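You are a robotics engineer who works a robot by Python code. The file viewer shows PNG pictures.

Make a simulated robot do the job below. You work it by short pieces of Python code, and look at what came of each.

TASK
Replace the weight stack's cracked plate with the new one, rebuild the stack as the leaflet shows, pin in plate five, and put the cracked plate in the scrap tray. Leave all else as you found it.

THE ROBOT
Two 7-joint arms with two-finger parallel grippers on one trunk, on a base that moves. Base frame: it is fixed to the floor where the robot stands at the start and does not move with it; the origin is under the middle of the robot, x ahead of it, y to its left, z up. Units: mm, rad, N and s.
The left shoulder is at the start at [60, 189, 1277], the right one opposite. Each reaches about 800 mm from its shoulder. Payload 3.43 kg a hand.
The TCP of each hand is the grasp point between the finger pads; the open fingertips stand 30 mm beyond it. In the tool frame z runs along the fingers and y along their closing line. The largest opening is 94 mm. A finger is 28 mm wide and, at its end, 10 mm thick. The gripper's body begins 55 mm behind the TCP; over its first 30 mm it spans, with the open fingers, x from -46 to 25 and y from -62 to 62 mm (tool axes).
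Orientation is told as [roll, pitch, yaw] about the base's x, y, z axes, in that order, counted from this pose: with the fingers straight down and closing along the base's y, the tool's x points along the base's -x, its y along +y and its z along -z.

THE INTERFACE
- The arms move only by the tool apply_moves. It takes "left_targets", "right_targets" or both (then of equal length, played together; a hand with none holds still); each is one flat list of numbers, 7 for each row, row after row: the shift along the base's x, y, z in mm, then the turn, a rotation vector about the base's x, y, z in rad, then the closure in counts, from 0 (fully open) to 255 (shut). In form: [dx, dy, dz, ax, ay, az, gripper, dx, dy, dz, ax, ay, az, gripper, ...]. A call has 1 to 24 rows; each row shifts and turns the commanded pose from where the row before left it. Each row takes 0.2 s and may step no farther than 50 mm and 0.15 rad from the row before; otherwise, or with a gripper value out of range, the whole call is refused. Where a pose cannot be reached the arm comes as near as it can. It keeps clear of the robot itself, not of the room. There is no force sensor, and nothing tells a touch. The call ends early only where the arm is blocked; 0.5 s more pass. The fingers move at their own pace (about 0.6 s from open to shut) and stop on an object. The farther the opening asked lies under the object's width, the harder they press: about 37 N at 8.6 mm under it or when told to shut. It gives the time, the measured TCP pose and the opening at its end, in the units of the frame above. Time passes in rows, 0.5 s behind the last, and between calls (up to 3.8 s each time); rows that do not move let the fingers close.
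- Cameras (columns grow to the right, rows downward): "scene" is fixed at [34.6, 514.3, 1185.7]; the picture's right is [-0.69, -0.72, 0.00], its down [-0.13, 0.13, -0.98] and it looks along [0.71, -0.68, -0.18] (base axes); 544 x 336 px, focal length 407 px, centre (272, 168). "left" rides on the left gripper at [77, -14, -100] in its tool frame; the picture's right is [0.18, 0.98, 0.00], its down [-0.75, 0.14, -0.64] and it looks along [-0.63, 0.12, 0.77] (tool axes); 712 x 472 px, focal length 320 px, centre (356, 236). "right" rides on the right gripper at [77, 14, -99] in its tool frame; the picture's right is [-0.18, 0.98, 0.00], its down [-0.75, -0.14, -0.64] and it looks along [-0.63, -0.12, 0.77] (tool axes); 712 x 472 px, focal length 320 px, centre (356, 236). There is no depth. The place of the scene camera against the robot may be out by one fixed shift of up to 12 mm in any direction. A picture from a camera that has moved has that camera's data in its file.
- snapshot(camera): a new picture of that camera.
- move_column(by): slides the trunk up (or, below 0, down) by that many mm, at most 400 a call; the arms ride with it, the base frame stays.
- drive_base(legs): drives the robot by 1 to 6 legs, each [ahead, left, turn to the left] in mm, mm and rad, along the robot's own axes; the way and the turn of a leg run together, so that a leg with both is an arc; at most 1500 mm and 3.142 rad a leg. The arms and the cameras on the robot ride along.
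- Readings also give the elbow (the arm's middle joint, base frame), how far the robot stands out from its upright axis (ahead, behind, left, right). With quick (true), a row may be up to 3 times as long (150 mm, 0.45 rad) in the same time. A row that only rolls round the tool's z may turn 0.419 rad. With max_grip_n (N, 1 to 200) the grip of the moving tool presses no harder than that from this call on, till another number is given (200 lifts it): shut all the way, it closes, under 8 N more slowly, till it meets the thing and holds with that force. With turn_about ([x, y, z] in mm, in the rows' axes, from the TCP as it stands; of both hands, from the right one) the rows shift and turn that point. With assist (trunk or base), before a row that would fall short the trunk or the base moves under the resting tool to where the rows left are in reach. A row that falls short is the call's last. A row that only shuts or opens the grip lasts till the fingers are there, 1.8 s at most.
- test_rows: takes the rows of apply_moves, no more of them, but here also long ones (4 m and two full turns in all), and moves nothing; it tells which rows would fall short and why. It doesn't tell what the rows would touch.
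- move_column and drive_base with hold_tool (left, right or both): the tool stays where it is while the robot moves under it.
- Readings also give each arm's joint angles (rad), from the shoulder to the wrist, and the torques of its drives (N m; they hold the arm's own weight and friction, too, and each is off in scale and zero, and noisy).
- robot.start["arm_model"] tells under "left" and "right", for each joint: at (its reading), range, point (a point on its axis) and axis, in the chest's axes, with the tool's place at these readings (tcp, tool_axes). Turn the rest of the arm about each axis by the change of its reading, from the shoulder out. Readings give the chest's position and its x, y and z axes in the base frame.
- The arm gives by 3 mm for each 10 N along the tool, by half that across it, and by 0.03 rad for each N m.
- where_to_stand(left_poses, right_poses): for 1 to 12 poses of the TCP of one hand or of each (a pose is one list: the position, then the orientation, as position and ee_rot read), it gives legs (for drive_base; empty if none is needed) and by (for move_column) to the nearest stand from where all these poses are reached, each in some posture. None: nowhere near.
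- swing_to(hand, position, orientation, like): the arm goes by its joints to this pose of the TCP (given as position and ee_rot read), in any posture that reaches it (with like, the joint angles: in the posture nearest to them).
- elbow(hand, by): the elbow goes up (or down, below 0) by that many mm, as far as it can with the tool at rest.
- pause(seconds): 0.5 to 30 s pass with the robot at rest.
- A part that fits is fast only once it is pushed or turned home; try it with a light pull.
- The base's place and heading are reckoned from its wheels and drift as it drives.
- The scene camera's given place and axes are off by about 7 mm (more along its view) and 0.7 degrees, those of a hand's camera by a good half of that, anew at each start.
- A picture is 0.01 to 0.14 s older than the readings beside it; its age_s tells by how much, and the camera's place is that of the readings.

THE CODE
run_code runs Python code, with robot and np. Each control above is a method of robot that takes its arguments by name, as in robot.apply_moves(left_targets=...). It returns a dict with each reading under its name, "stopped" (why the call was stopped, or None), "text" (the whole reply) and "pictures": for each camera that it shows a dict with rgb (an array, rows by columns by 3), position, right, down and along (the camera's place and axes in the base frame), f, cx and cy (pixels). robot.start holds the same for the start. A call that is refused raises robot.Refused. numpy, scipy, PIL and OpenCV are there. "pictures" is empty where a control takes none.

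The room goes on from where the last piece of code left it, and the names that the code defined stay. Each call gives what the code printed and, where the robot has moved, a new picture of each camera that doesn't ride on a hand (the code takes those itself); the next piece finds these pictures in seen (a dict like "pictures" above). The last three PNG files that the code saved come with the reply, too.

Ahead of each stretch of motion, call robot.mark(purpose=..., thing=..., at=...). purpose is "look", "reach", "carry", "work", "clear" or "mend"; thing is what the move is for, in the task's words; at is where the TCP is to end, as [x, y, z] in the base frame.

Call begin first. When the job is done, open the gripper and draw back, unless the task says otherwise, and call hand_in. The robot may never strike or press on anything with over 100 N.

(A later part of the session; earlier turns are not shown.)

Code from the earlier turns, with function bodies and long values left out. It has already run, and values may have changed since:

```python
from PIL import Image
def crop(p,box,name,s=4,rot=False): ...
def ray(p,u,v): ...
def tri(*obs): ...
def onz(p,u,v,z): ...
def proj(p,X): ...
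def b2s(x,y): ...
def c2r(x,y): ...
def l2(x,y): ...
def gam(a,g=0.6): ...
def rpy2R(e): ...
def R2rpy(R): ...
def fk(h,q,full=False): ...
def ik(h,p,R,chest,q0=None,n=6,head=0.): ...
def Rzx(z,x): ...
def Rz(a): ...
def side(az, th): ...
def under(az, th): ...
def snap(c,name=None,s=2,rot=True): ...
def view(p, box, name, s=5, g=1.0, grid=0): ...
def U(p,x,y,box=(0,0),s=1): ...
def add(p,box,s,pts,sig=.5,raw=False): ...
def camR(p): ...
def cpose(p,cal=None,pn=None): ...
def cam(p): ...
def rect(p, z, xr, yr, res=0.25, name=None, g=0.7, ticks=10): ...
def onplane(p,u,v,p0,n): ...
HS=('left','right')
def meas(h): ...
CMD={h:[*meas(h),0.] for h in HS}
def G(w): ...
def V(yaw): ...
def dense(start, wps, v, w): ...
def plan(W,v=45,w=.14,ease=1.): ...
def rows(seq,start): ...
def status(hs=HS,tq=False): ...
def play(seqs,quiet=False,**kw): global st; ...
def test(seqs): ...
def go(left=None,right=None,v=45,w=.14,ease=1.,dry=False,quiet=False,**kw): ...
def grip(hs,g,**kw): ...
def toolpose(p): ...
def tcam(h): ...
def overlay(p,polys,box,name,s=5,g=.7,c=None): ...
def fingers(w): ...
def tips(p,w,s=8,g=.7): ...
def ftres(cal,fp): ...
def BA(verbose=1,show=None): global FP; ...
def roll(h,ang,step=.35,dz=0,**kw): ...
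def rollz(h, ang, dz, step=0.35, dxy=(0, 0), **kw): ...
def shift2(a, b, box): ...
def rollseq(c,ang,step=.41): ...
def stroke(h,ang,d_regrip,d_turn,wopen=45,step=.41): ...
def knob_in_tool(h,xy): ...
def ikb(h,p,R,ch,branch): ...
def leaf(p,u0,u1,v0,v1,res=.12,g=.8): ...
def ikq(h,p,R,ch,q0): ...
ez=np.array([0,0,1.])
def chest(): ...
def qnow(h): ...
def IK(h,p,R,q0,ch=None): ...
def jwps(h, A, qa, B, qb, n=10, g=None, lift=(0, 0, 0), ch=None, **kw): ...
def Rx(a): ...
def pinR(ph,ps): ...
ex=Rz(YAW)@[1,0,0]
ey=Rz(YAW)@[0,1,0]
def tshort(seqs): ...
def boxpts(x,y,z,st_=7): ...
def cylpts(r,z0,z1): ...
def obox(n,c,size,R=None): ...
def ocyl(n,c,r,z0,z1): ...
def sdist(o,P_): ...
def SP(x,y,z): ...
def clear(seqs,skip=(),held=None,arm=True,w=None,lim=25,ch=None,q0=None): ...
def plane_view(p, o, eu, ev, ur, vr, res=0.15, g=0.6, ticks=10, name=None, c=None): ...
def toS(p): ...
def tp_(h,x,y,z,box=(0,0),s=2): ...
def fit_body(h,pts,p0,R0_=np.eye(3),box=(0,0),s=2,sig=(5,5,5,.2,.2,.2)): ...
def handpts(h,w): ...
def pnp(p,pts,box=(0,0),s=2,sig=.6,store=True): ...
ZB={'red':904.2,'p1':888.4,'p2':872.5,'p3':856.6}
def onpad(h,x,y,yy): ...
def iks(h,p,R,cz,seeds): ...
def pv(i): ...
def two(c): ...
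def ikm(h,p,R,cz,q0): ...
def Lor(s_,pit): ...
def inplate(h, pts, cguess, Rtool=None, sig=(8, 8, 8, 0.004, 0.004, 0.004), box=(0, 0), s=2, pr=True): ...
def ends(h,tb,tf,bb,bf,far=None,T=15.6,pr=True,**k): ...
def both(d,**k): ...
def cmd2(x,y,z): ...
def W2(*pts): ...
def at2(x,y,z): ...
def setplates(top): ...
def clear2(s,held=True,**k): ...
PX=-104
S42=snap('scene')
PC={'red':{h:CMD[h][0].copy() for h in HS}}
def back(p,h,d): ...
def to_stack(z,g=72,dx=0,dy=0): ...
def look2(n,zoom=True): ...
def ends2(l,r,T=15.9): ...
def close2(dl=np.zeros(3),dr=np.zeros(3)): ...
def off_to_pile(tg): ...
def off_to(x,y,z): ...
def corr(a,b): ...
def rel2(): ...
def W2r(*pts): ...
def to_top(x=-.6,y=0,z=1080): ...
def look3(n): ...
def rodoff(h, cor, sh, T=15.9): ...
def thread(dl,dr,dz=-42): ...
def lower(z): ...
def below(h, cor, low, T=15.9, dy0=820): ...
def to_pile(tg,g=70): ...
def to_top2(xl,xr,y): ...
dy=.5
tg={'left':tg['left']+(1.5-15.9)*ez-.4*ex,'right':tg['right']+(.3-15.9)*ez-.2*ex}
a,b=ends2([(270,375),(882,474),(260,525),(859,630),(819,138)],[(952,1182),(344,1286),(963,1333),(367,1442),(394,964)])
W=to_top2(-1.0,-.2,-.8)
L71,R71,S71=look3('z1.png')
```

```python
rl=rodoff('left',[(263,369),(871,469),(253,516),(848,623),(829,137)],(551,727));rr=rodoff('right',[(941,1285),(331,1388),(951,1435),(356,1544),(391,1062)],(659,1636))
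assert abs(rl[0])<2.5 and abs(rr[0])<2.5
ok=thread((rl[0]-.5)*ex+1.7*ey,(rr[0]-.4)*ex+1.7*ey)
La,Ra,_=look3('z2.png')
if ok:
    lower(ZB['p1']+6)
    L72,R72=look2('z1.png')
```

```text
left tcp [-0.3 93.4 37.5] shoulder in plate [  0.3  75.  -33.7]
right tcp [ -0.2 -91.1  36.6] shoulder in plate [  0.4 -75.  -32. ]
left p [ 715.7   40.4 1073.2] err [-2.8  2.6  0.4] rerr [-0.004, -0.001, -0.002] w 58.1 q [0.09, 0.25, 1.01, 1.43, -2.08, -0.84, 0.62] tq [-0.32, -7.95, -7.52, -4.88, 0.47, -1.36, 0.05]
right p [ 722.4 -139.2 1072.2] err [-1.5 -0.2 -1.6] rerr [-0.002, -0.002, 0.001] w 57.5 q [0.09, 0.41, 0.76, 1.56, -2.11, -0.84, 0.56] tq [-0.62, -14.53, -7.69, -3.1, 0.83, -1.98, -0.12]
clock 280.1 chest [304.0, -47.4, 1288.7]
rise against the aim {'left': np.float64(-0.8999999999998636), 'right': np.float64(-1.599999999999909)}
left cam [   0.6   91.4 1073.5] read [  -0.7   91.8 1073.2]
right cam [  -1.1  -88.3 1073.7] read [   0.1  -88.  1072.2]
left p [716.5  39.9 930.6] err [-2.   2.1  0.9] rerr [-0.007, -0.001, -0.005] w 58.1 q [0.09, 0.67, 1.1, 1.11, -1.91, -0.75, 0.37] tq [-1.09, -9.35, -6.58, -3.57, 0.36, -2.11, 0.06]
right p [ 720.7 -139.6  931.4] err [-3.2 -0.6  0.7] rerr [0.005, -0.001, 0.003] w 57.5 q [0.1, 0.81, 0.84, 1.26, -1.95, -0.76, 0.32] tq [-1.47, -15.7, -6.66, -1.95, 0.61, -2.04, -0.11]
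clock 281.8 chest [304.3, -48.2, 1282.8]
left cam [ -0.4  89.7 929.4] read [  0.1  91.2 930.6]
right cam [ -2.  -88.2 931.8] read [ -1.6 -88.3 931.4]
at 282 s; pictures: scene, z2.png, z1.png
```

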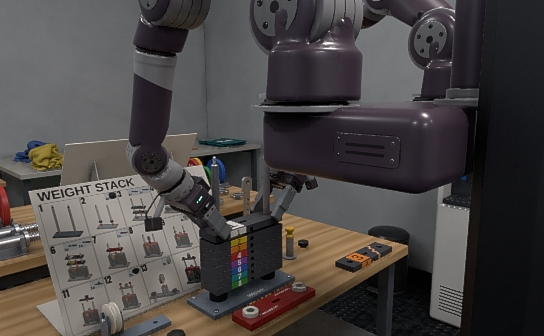

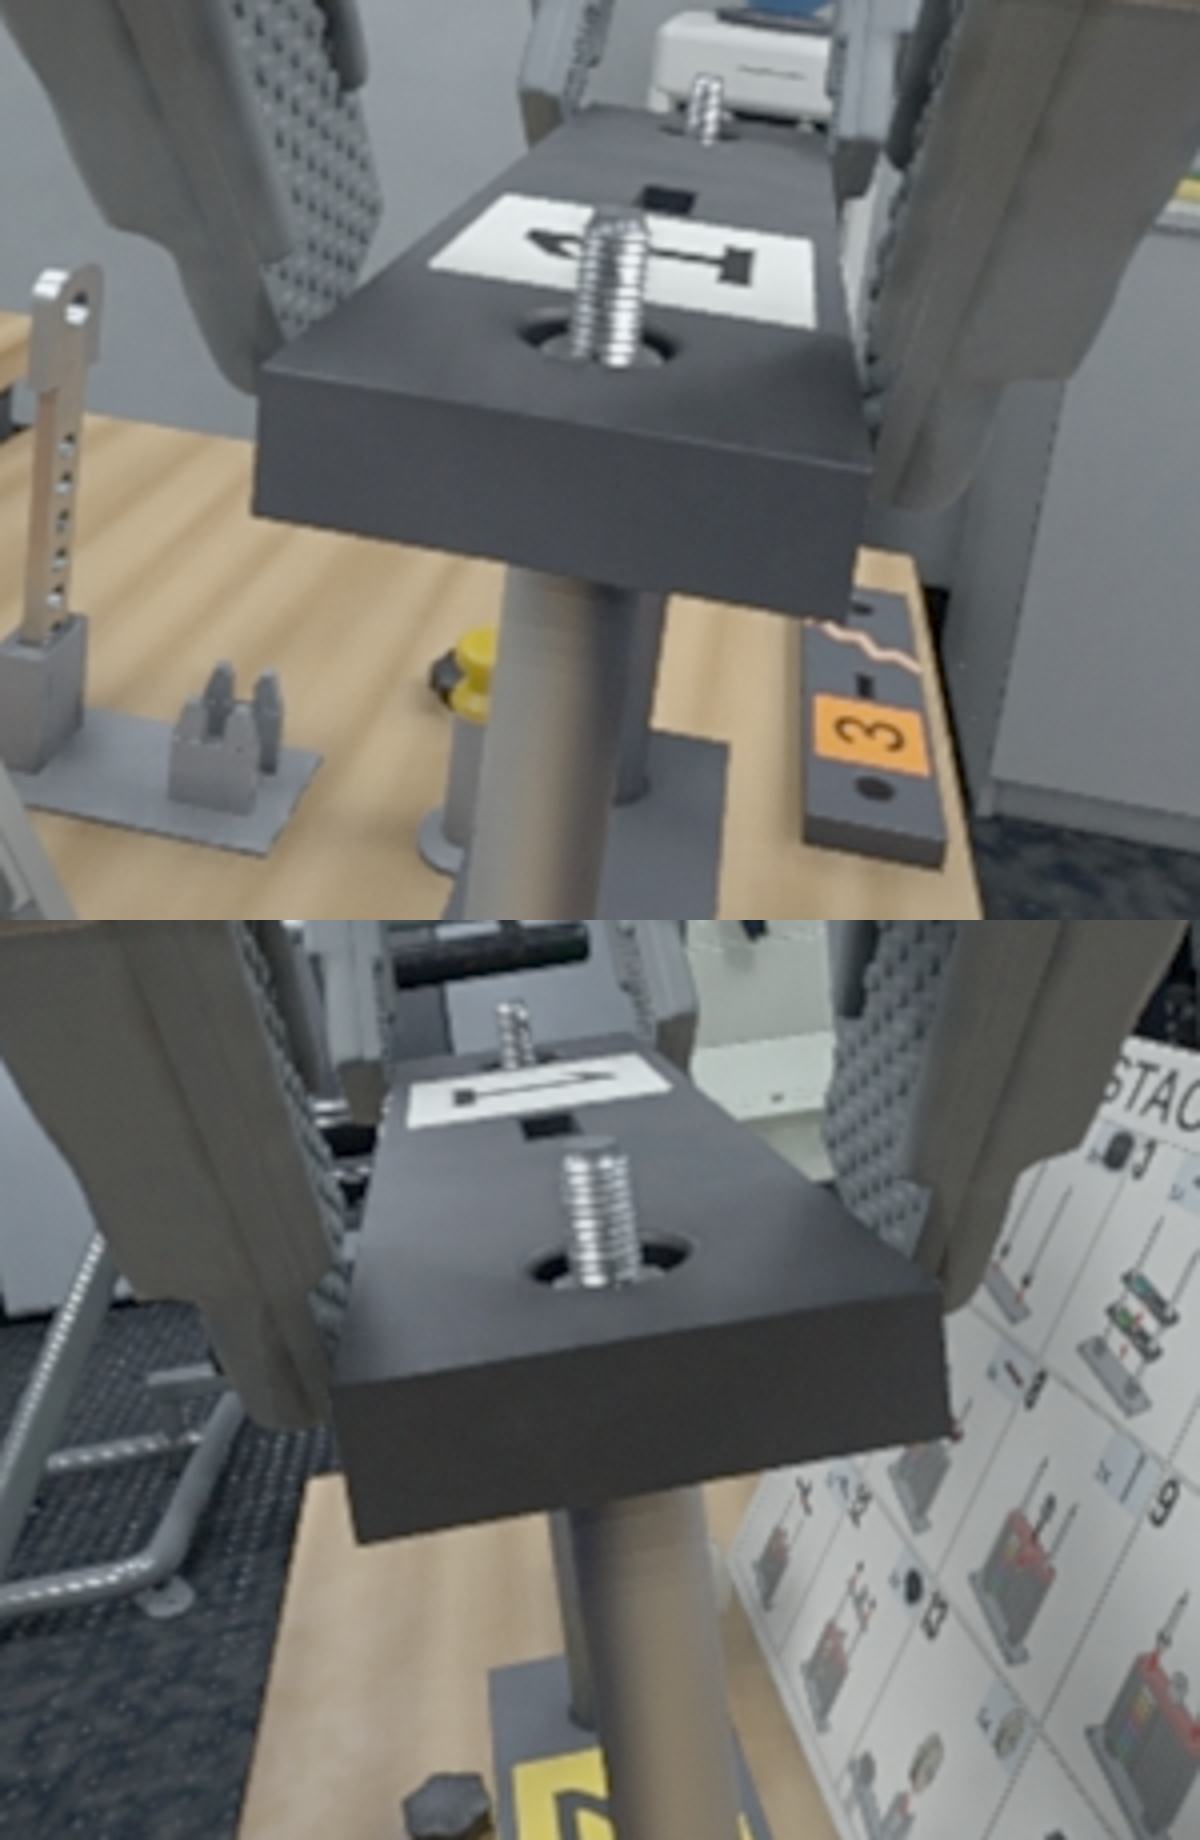

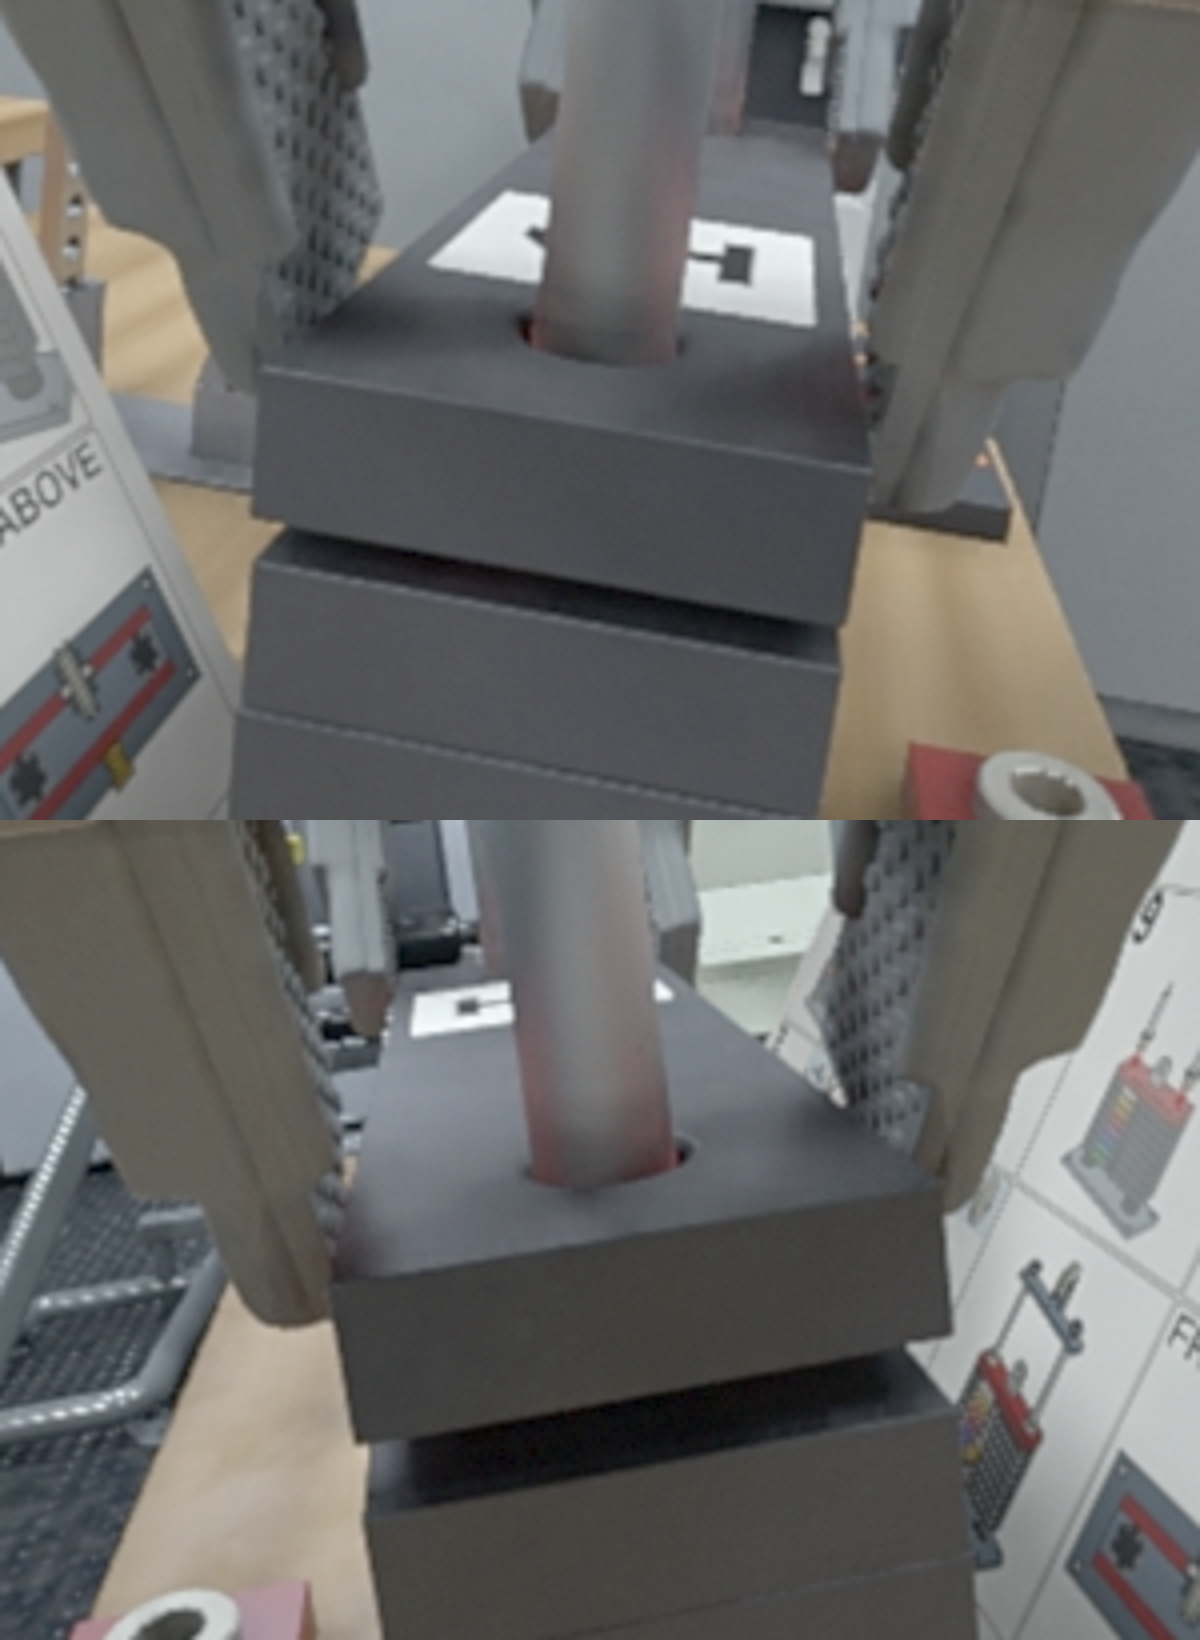

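```python
a,wa=below('left',[(263,367),(871,470),(252,517),(846,626),(830,132)],[(254,558),(838,667)])
b,wb=below('right',[(941,1182),(331,1283),(951,1335),(355,1444),(395,975)],[(955,1407),(367,1518)])
dy=-.2
go(left=[dict(p=CMD['left'][0]+(a[0]-.1)*ex+dy*ey+(a[2]-1.1)*ez,v=5)],right=[dict(p=CMD['right'][0]+(b[0]-.1)*ex+dy*ey+(b[2]-1.1)*ez,v=5)])
L73,R73=look2('z1.png')
```

```text
left lower corners [array([ 28.6, 100. ,  -4.2]), array([-29. , 100. ,  -4.1])] centre -0.21 width 57.56
right lower corners [array([  28.8, -100. ,   -7.6]), array([ -29.2, -100. ,   -7.4])] centre -0.22 width 57.95
left p [714.9  39.5 925.6] err [-3.3  1.9  1.1] rerr [0.003, -0.001, -0.004] w 58.1 q [0.09, 0.69, 1.1, 1.1, -1.91, -0.74, 0.37] tq [-0.71, -8.48, -5.8, -3.48, 0.45, -1.73, -0.11]
right p [ 721.8 -140.6  925. ] err [-1.7 -1.4  2.9] rerr [0.012, -0.0, 0.004] w 57.5 q [0.1, 0.83, 0.84, 1.24, -1.94, -0.77, 0.31] tq [-0.5, -11.92, -4.95, -1.28, -0.31, -0.61, -0.01]
clock 282.7 chest [303.0, -48.0, 1282.2]
left cam [  0.7  90.8 926.2] read [ -1.5  90.9 925.6]
right cam [ -1.3 -89.6 924.1] read [ -0.5 -89.3 925. ]
at 283 s; pictures: scene, z1.png
```

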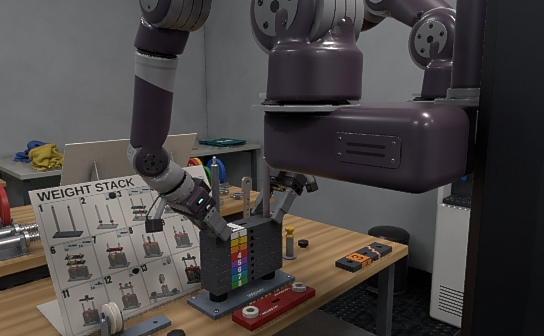

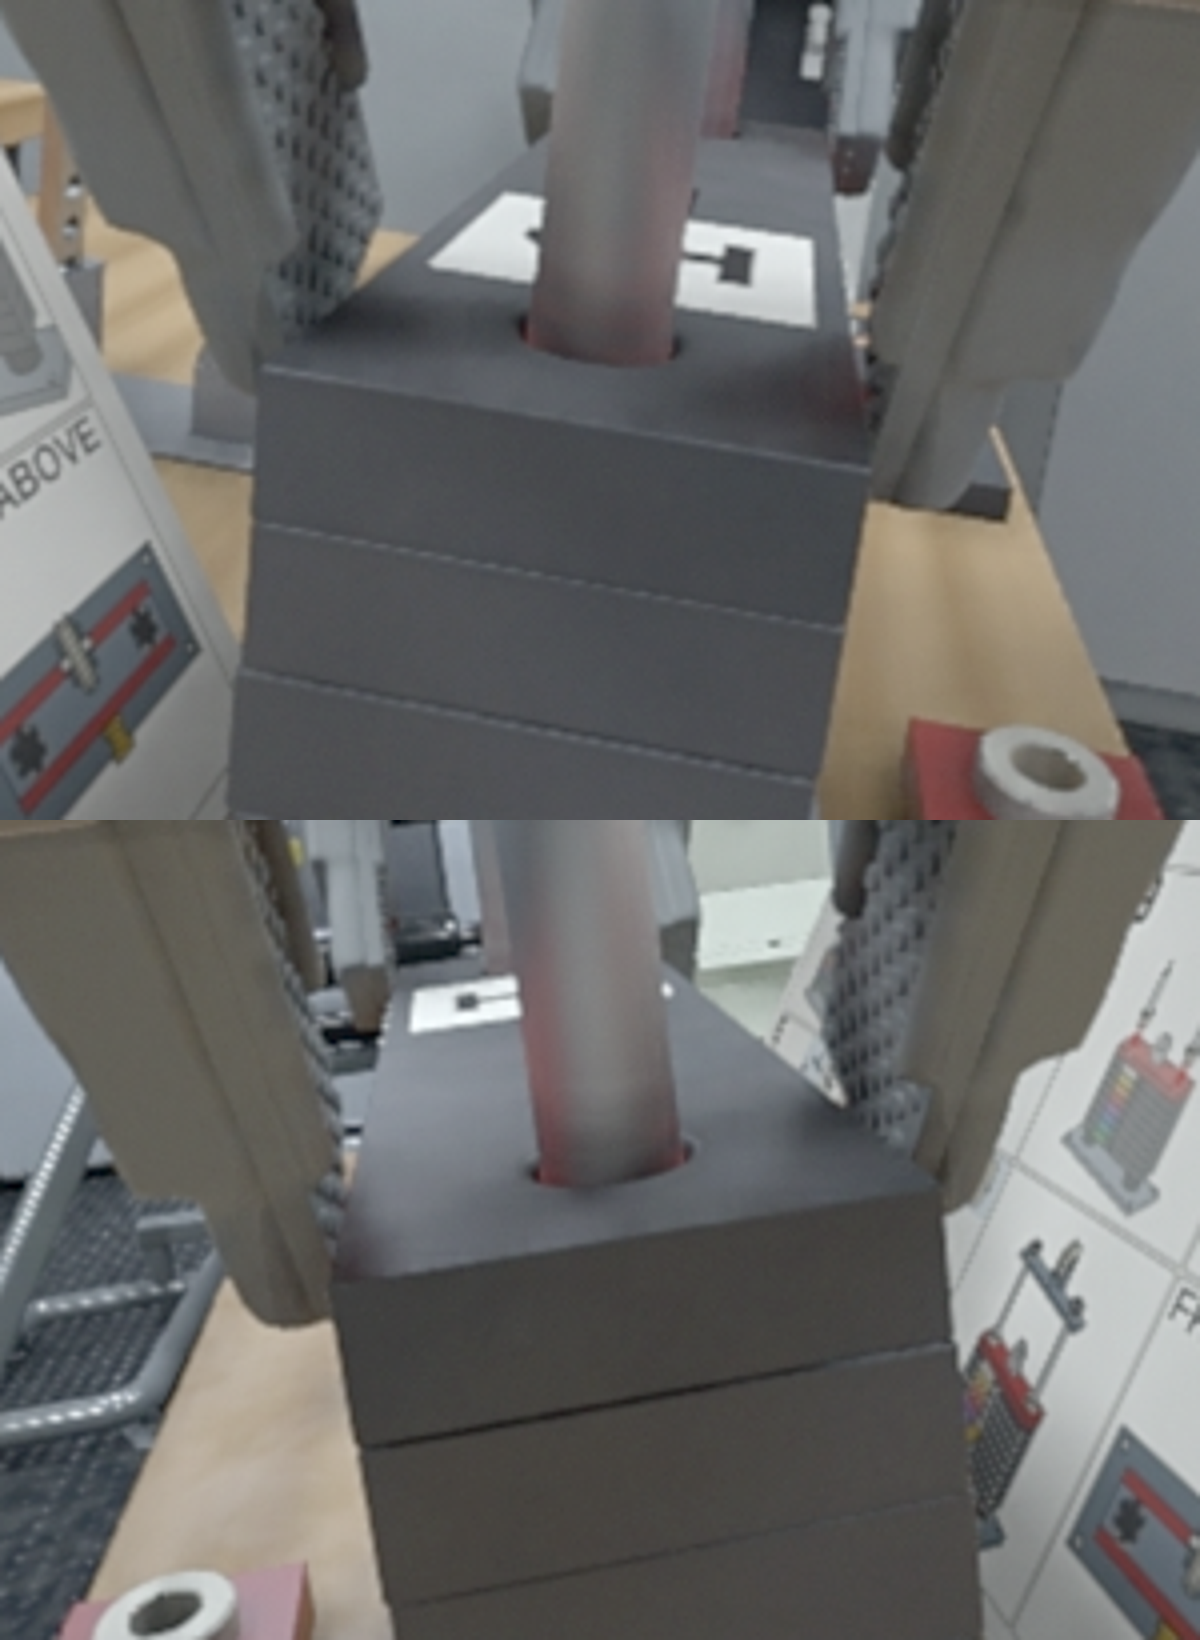

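```python
robot.mark(purpose='clear',thing='plate 1',at=back(two(SP(0,0,ZB['p1']))['left'],'left',56).tolist())
grip(HS,G(72),quiet=True)
setplates(ZB['red']);obox('pile',SP(PX,0,747.5),(58,200,16))
tg={'left':tg['left']-24.6*ez-.6*ex-.3*ey,'right':tg['right']-23.6*ez+.6*ex-.7*ey}
print({h:tg[h]-PC['red'][h] for h in HS})
robot.mark(purpose='reach',thing='red top plate',at=at2(PX,0,739.5))
s=plan(to_pile(tg,68));clear(s);play(s)
L74,R74=look2('z1.png')
```

```text
{'left': array([-1.2, -0. ,  3.9]), 'right': array([-0.2, -0.8,  1.2])}
left 11 rows; near: {'finger/pile': (3.5, 10), 'finger/plates': (5.3, 1), 'finger/table': (6.2, 11), 'finger/base': (7.2, 11), 'body/rodL': (11.0, 1), 'finger/rodL': (12.1, 4), 'body/plates': (24.2, 11)} ik 0.0 [0.1, 1.14, 1.28, 0.75, -1.6, -0.7, -0.05]
right 11 rows; near: {'finger/pile': (2.4, 10), 'finger/plates': (5.8, 1), 'finger/table': (5.8, 11), 'finger/base': (6.1, 11), 'body/rodR': (10.0, 1), 'finger/rodR': (11.2, 4), 'body/plates': (23.5, 11)} ik 0.0 [0.15, 1.23, 1.04, 0.93, -1.68, -0.69, -0.1]
left p [610.3  36.6 775.7] err [-3.7  3.3 -1.5] rerr [-0.004, -0.001, -0.007] w 68.1 q [0.11, 1.14, 1.3, 0.75, -1.6, -0.7, -0.06] tq [-0.3, -6.91, -2.38, -0.69, 0.07, -0.93, -0.09]
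right p [ 619.7 -144.   776.2] err [-1.3 -0.2 -0.6] rerr [0.005, -0.001, 0.002] w 68.4 q [0.15, 1.24, 1.02, 0.96, -1.66, -0.69, -0.12] tq [0.21, -11.81, -2.52, 0.38, -0.02, -0.76, -0.06]
clock 285.8 chest [302.1, -48.6, 1282.4]
left cam [-104.6   89.9  776.7] read [-106.1   91.5  775.7]
right cam [-103.6  -89.1  776. ] read [-102.7  -89.4  776.2]
at 286 s; pictures: scene, z1.png
```

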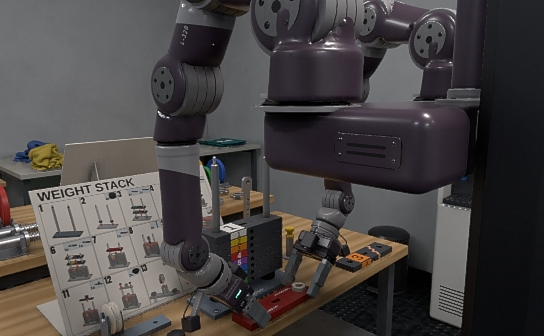

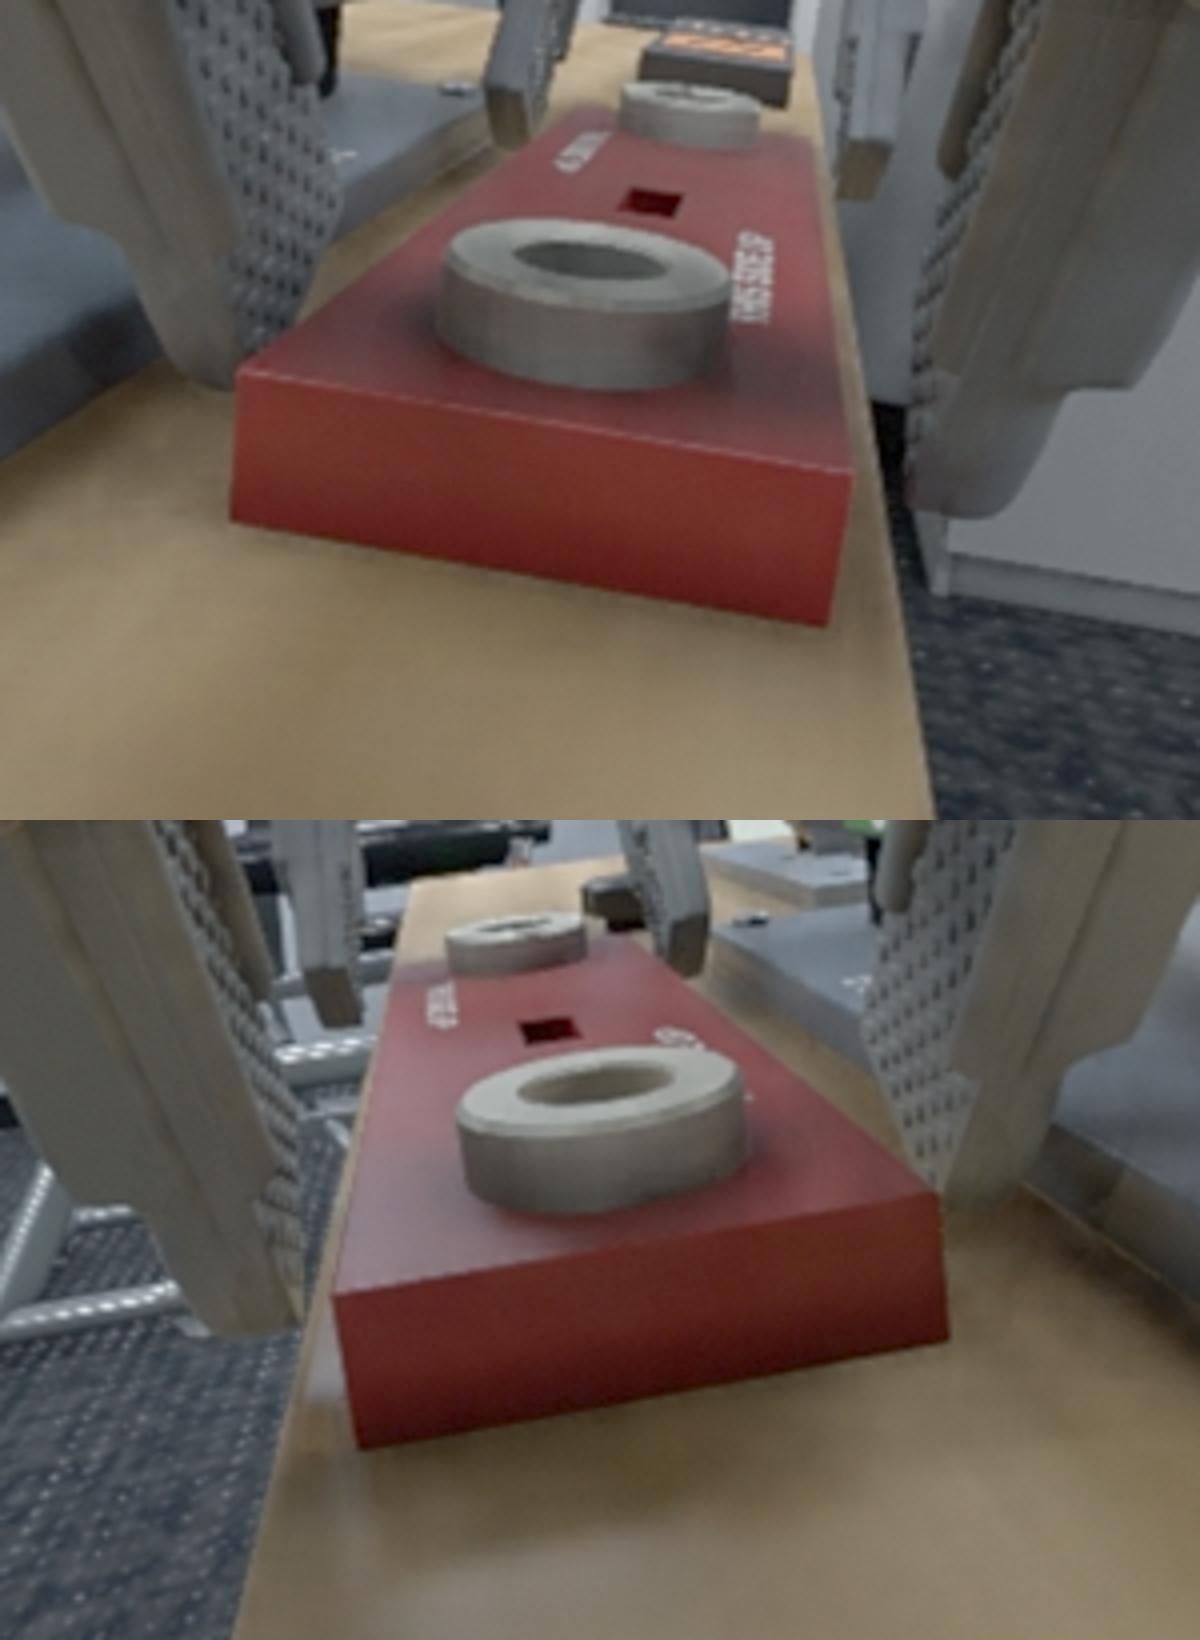

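```python
a,b=ends2([(240,370),(853,472),(230,520),(829,628),(812,138)],[(938,1190),(333,1297),(951,1339),(358,1450),(394,968)],T=15.6)
close2(-(a[0]+.2)*ex,-(b[0]+.2)*ex-.5*ez)
robot.mark(purpose='carry',thing='red top plate',at=at2(0,0,ZB['red']))
W=to_top2(-.8,0,-.5)
for k in W['left'][-2:]: k['p']=k['p']-1*ez
play(plan(W))
L75,R75,S75=look3('z1.png')
Image.fromarray(np.vstack([np.array(view(p,(185,128,275,185),None,12,.7)) for p in (S42,S75)])).save('z3.png')
```

```text
left tcp in plate [-1.9 92.1 37.4] plate turn (stack axes) [0.004, 0.001, 0.007] res 0.4
right tcp in plate [ -0.1 -91.6  37.3] plate turn (stack axes) [-0.003, -0.003, 0.001] res 0.4
left p [611.8  35.9 776.7] err [-3.9  2.6 -0.5] rerr [-0.004, -0.002, -0.005] w 57.7 q [0.11, 1.14, 1.29, 0.74, -1.61, -0.7, -0.06] tq [0.04, -6.66, -3.12, -1.85, 0.21, -1.63, -0.1]
right p [ 619.4 -143.7  775.2] err [-1.4  0.1 -1.1] rerr [0.005, 0.0, 0.001] w 57.8 q [0.15, 1.24, 1.02, 0.96, -1.67, -0.69, -0.12] tq [-0.45, -12.95, -3.28, -0.29, 0.23, -0.71, 0.0]
clock 286.8 chest [301.8, -48.6, 1282.4]
left p [ 716.7   38.9 1113.5] err [-2.2  2.3 -1.3] rerr [-0.002, -0.001, 0.0] w 57.7 q [0.09, 0.15, 0.95, 1.51, -2.14, -0.87, 0.72] tq [-0.94, -7.82, -8.34, -5.86, 0.67, -1.94, -0.05]
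right p [ 721.4 -141.6 1115.7] err [-2.7 -1.  -0.1] rerr [0.004, 0.0, -0.001] w 57.8 q [0.1, 0.31, 0.72, 1.6, -2.17, -0.89, 0.66] tq [-1.18, -13.01, -7.66, -3.52, 0.83, -1.5, -0.02]
clock 290.7 chest [304.2, -46.4, 1291.0]
left cam [  -1.1   88.4 1113.8] read [   0.3   90.2 1113.5]
right cam [  -0.6  -90.7 1113.9] read [  -1.   -90.3 1115.7]
at 291 s; pictures: scene, z1.png, z3.png
```

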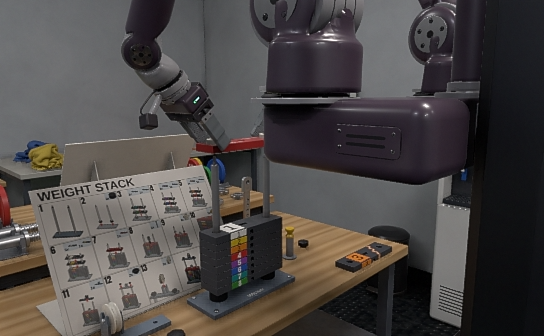

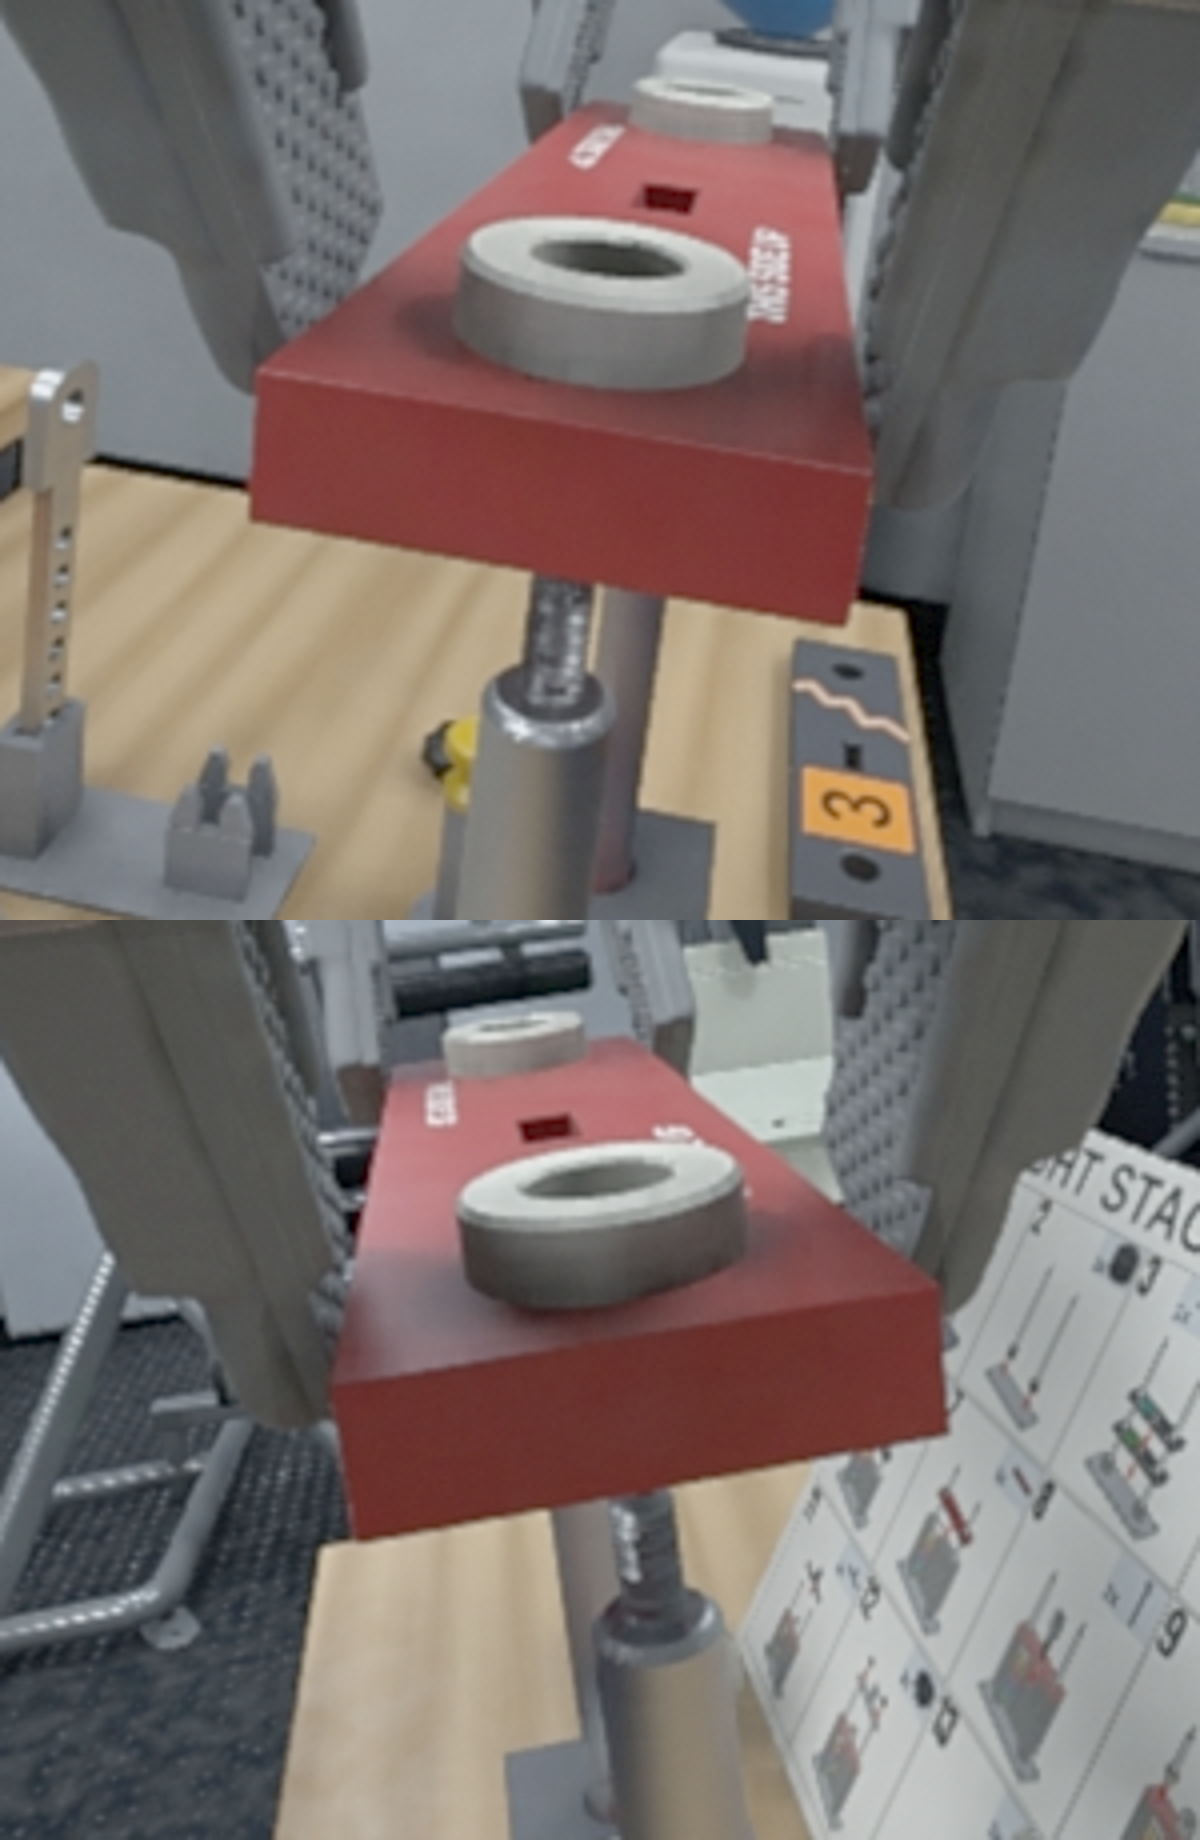

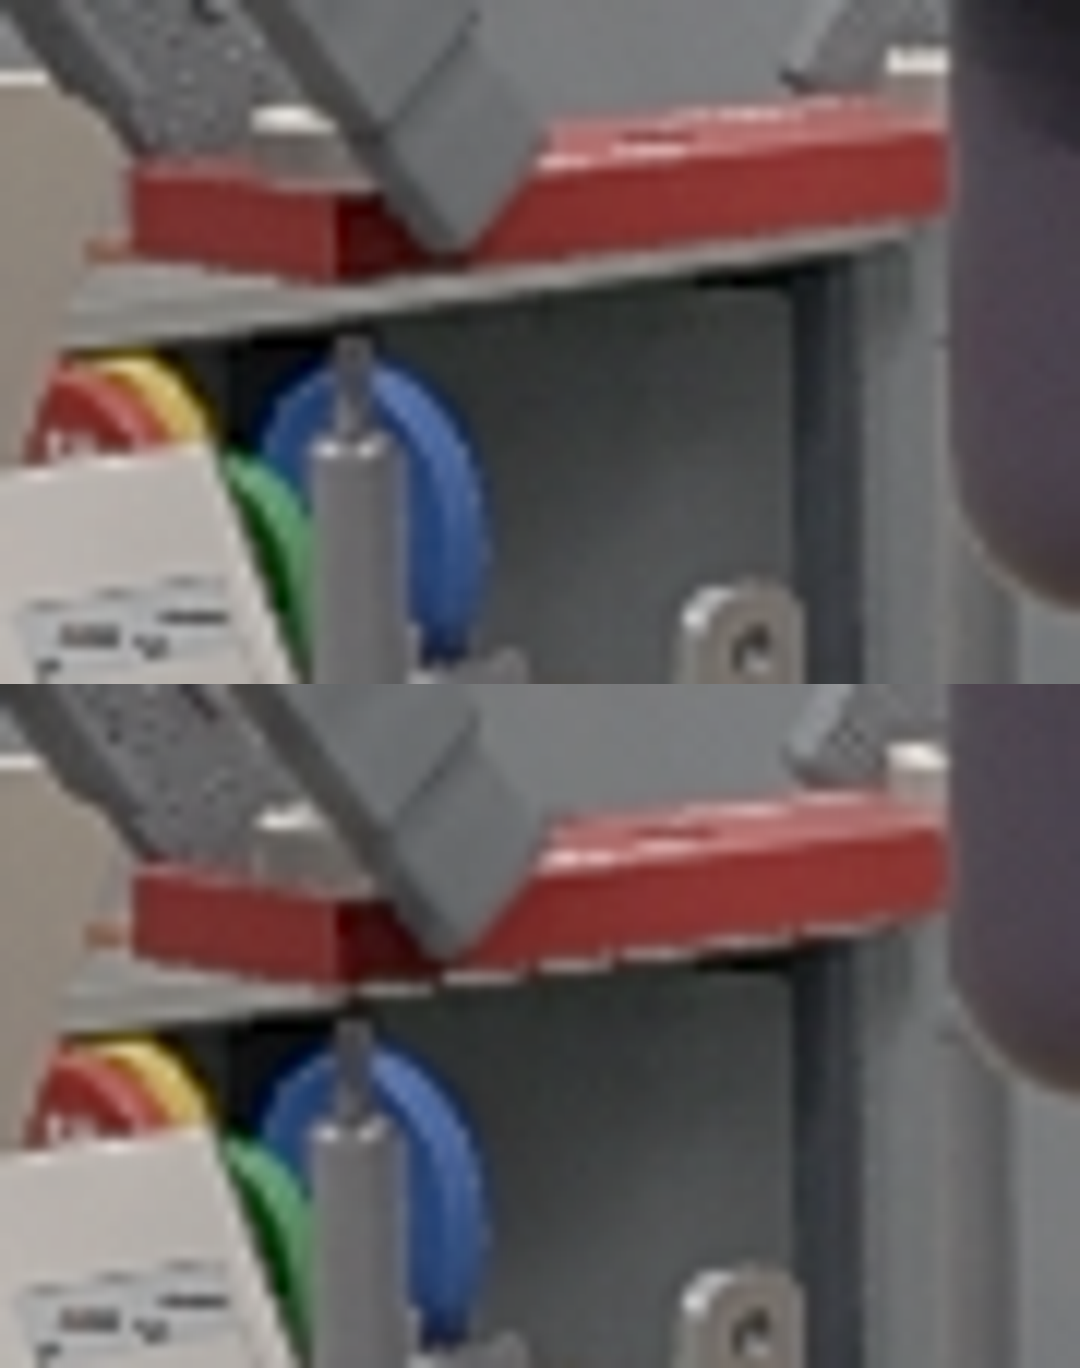

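```python
cl=[(259,370),(871,470),(249,520),(846,626),(830,130)];cr=[(937,1281),(332,1385),(949,1432),(355,1542),(390,1069)]
rl=rodoff('left',cl,(549,708),15.6);rr=rodoff('right',cr,(660,1620),15.6)
bl=rodoff('left',cl,(605,262),15.6);br=rodoff('right',cr,(602,1181),15.6)
dl=(rl[0]-bl[0]-.4)*ex+.5*ey+1*ez;dr=(rr[0]-br[0]-.4)*ex+.5*ey;print(dl,dr)
assert max(abs(dl[0]),abs(dr[0]))<2
go(left=[dict(p=CMD['left'][0]+dl-12*ez,v=10,r=4),dict(p=CMD['left'][0]+dl-24*ez,v=8)],right=[dict(p=CMD['right'][0]+dr-12*ez,v=10,r=4),dict(p=CMD['right'][0]+dr-24*ez,v=8)])
L76,R76,S76=look3('z1.png')
```

```text
left tcp [-0.4 92.3 37.1] shoulder in plate [  0.7  75.  -31.3]
right tcp [ -0.1 -91.8  36.4] shoulder in plate [  0.9 -75.  -30.1]
left tcp [-0.4 92.3 37.1] shoulder in plate [ 0.3 75.  24.1]
right tcp [ -0.1 -91.8  36.4] shoulder in plate [  0.6 -75.   24.2]
[-0.   0.5  1. ] [-0.1  0.5  0. ]
left p [ 714.8   39.  1091.5] err [-4.1  1.9 -0.3] rerr [-0.002, -0.001, -0.002] w 57.7 q [0.09, 0.21, 0.98, 1.48, -2.11, -0.84, 0.66] tq [-0.49, -7.98, -8.58, -6.0, 0.79, -2.09, -0.14]
right p [ 720.1 -140.7 1090.8] err [-3.9 -0.6 -1. ] rerr [0.007, 0.001, -0.003] w 57.8 q [0.1, 0.37, 0.75, 1.57, -2.14, -0.86, 0.6] tq [-0.6, -13.19, -7.58, -3.02, 0.45, -1.45, -0.07]
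clock 292.0 chest [304.2, -46.4, 1291.0]
left cam [   0.6   88.9 1090.7] read [  -1.6   90.4 1091.5]
right cam [  -1.8  -88.2 1091.3] read [  -2.3  -89.4 1090.8]
at 292 s; pictures: scene, z1.png
```

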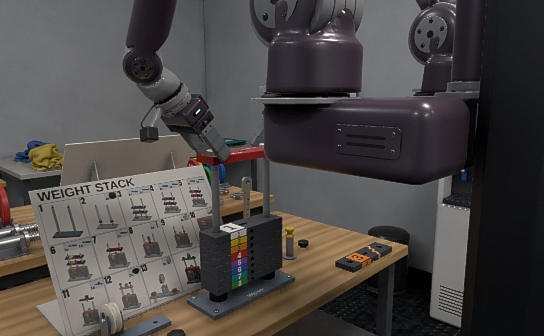

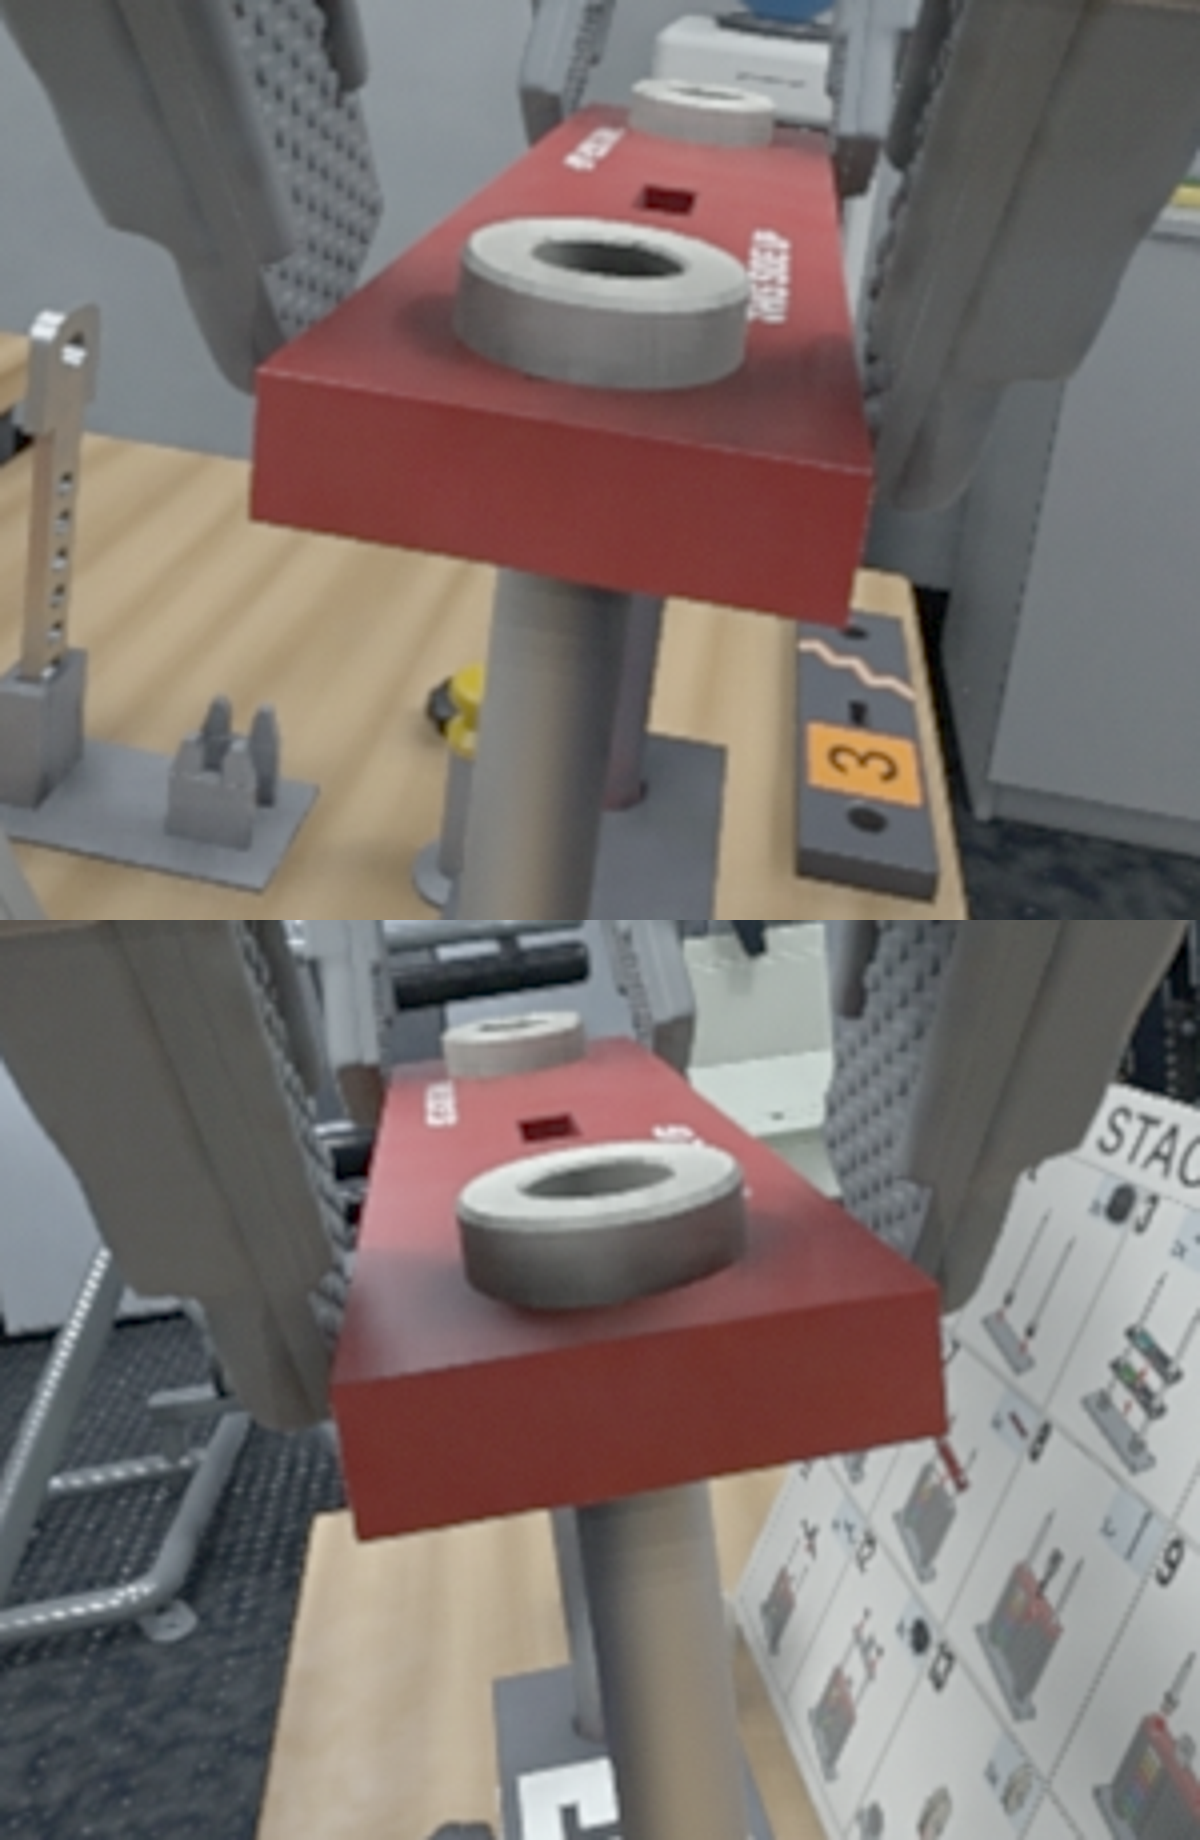

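```python
go(left=[dict(p=CMD['left'][0]+.3*ex-24*ez,v=6)],right=[dict(p=CMD['right'][0]+.1*ex-24*ez,v=6)])
L77,R77,S77=look3('z1.png')
```

```text
left p [ 715.8   39.4 1067.9] err [-3.4  2.3  0.1] rerr [-0.002, -0.0, -0.0] w 57.7 q [0.09, 0.26, 1.01, 1.44, -2.07, -0.82, 0.6] tq [-1.44, -8.74, -8.06, -4.86, 0.74, -2.47, -0.22]
right p [ 722.5 -140.6 1066.3] err [-1.6 -0.5 -1.5] rerr [0.009, 0.002, -0.003] w 57.8 q [0.1, 0.43, 0.78, 1.53, -2.1, -0.84, 0.55] tq [-1.34, -13.66, -7.52, -2.93, 0.53, -1.49, -0.04]
clock 293.2 chest [304.6, -46.4, 1291.0]
left cam [  -0.5   90.8 1067.1] read [  -0.6   90.8 1067.9]
right cam [  -0.5  -90.2 1066.9] read [   0.2  -89.4 1066.3]
at 293 s; pictures: scene, z1.png
```

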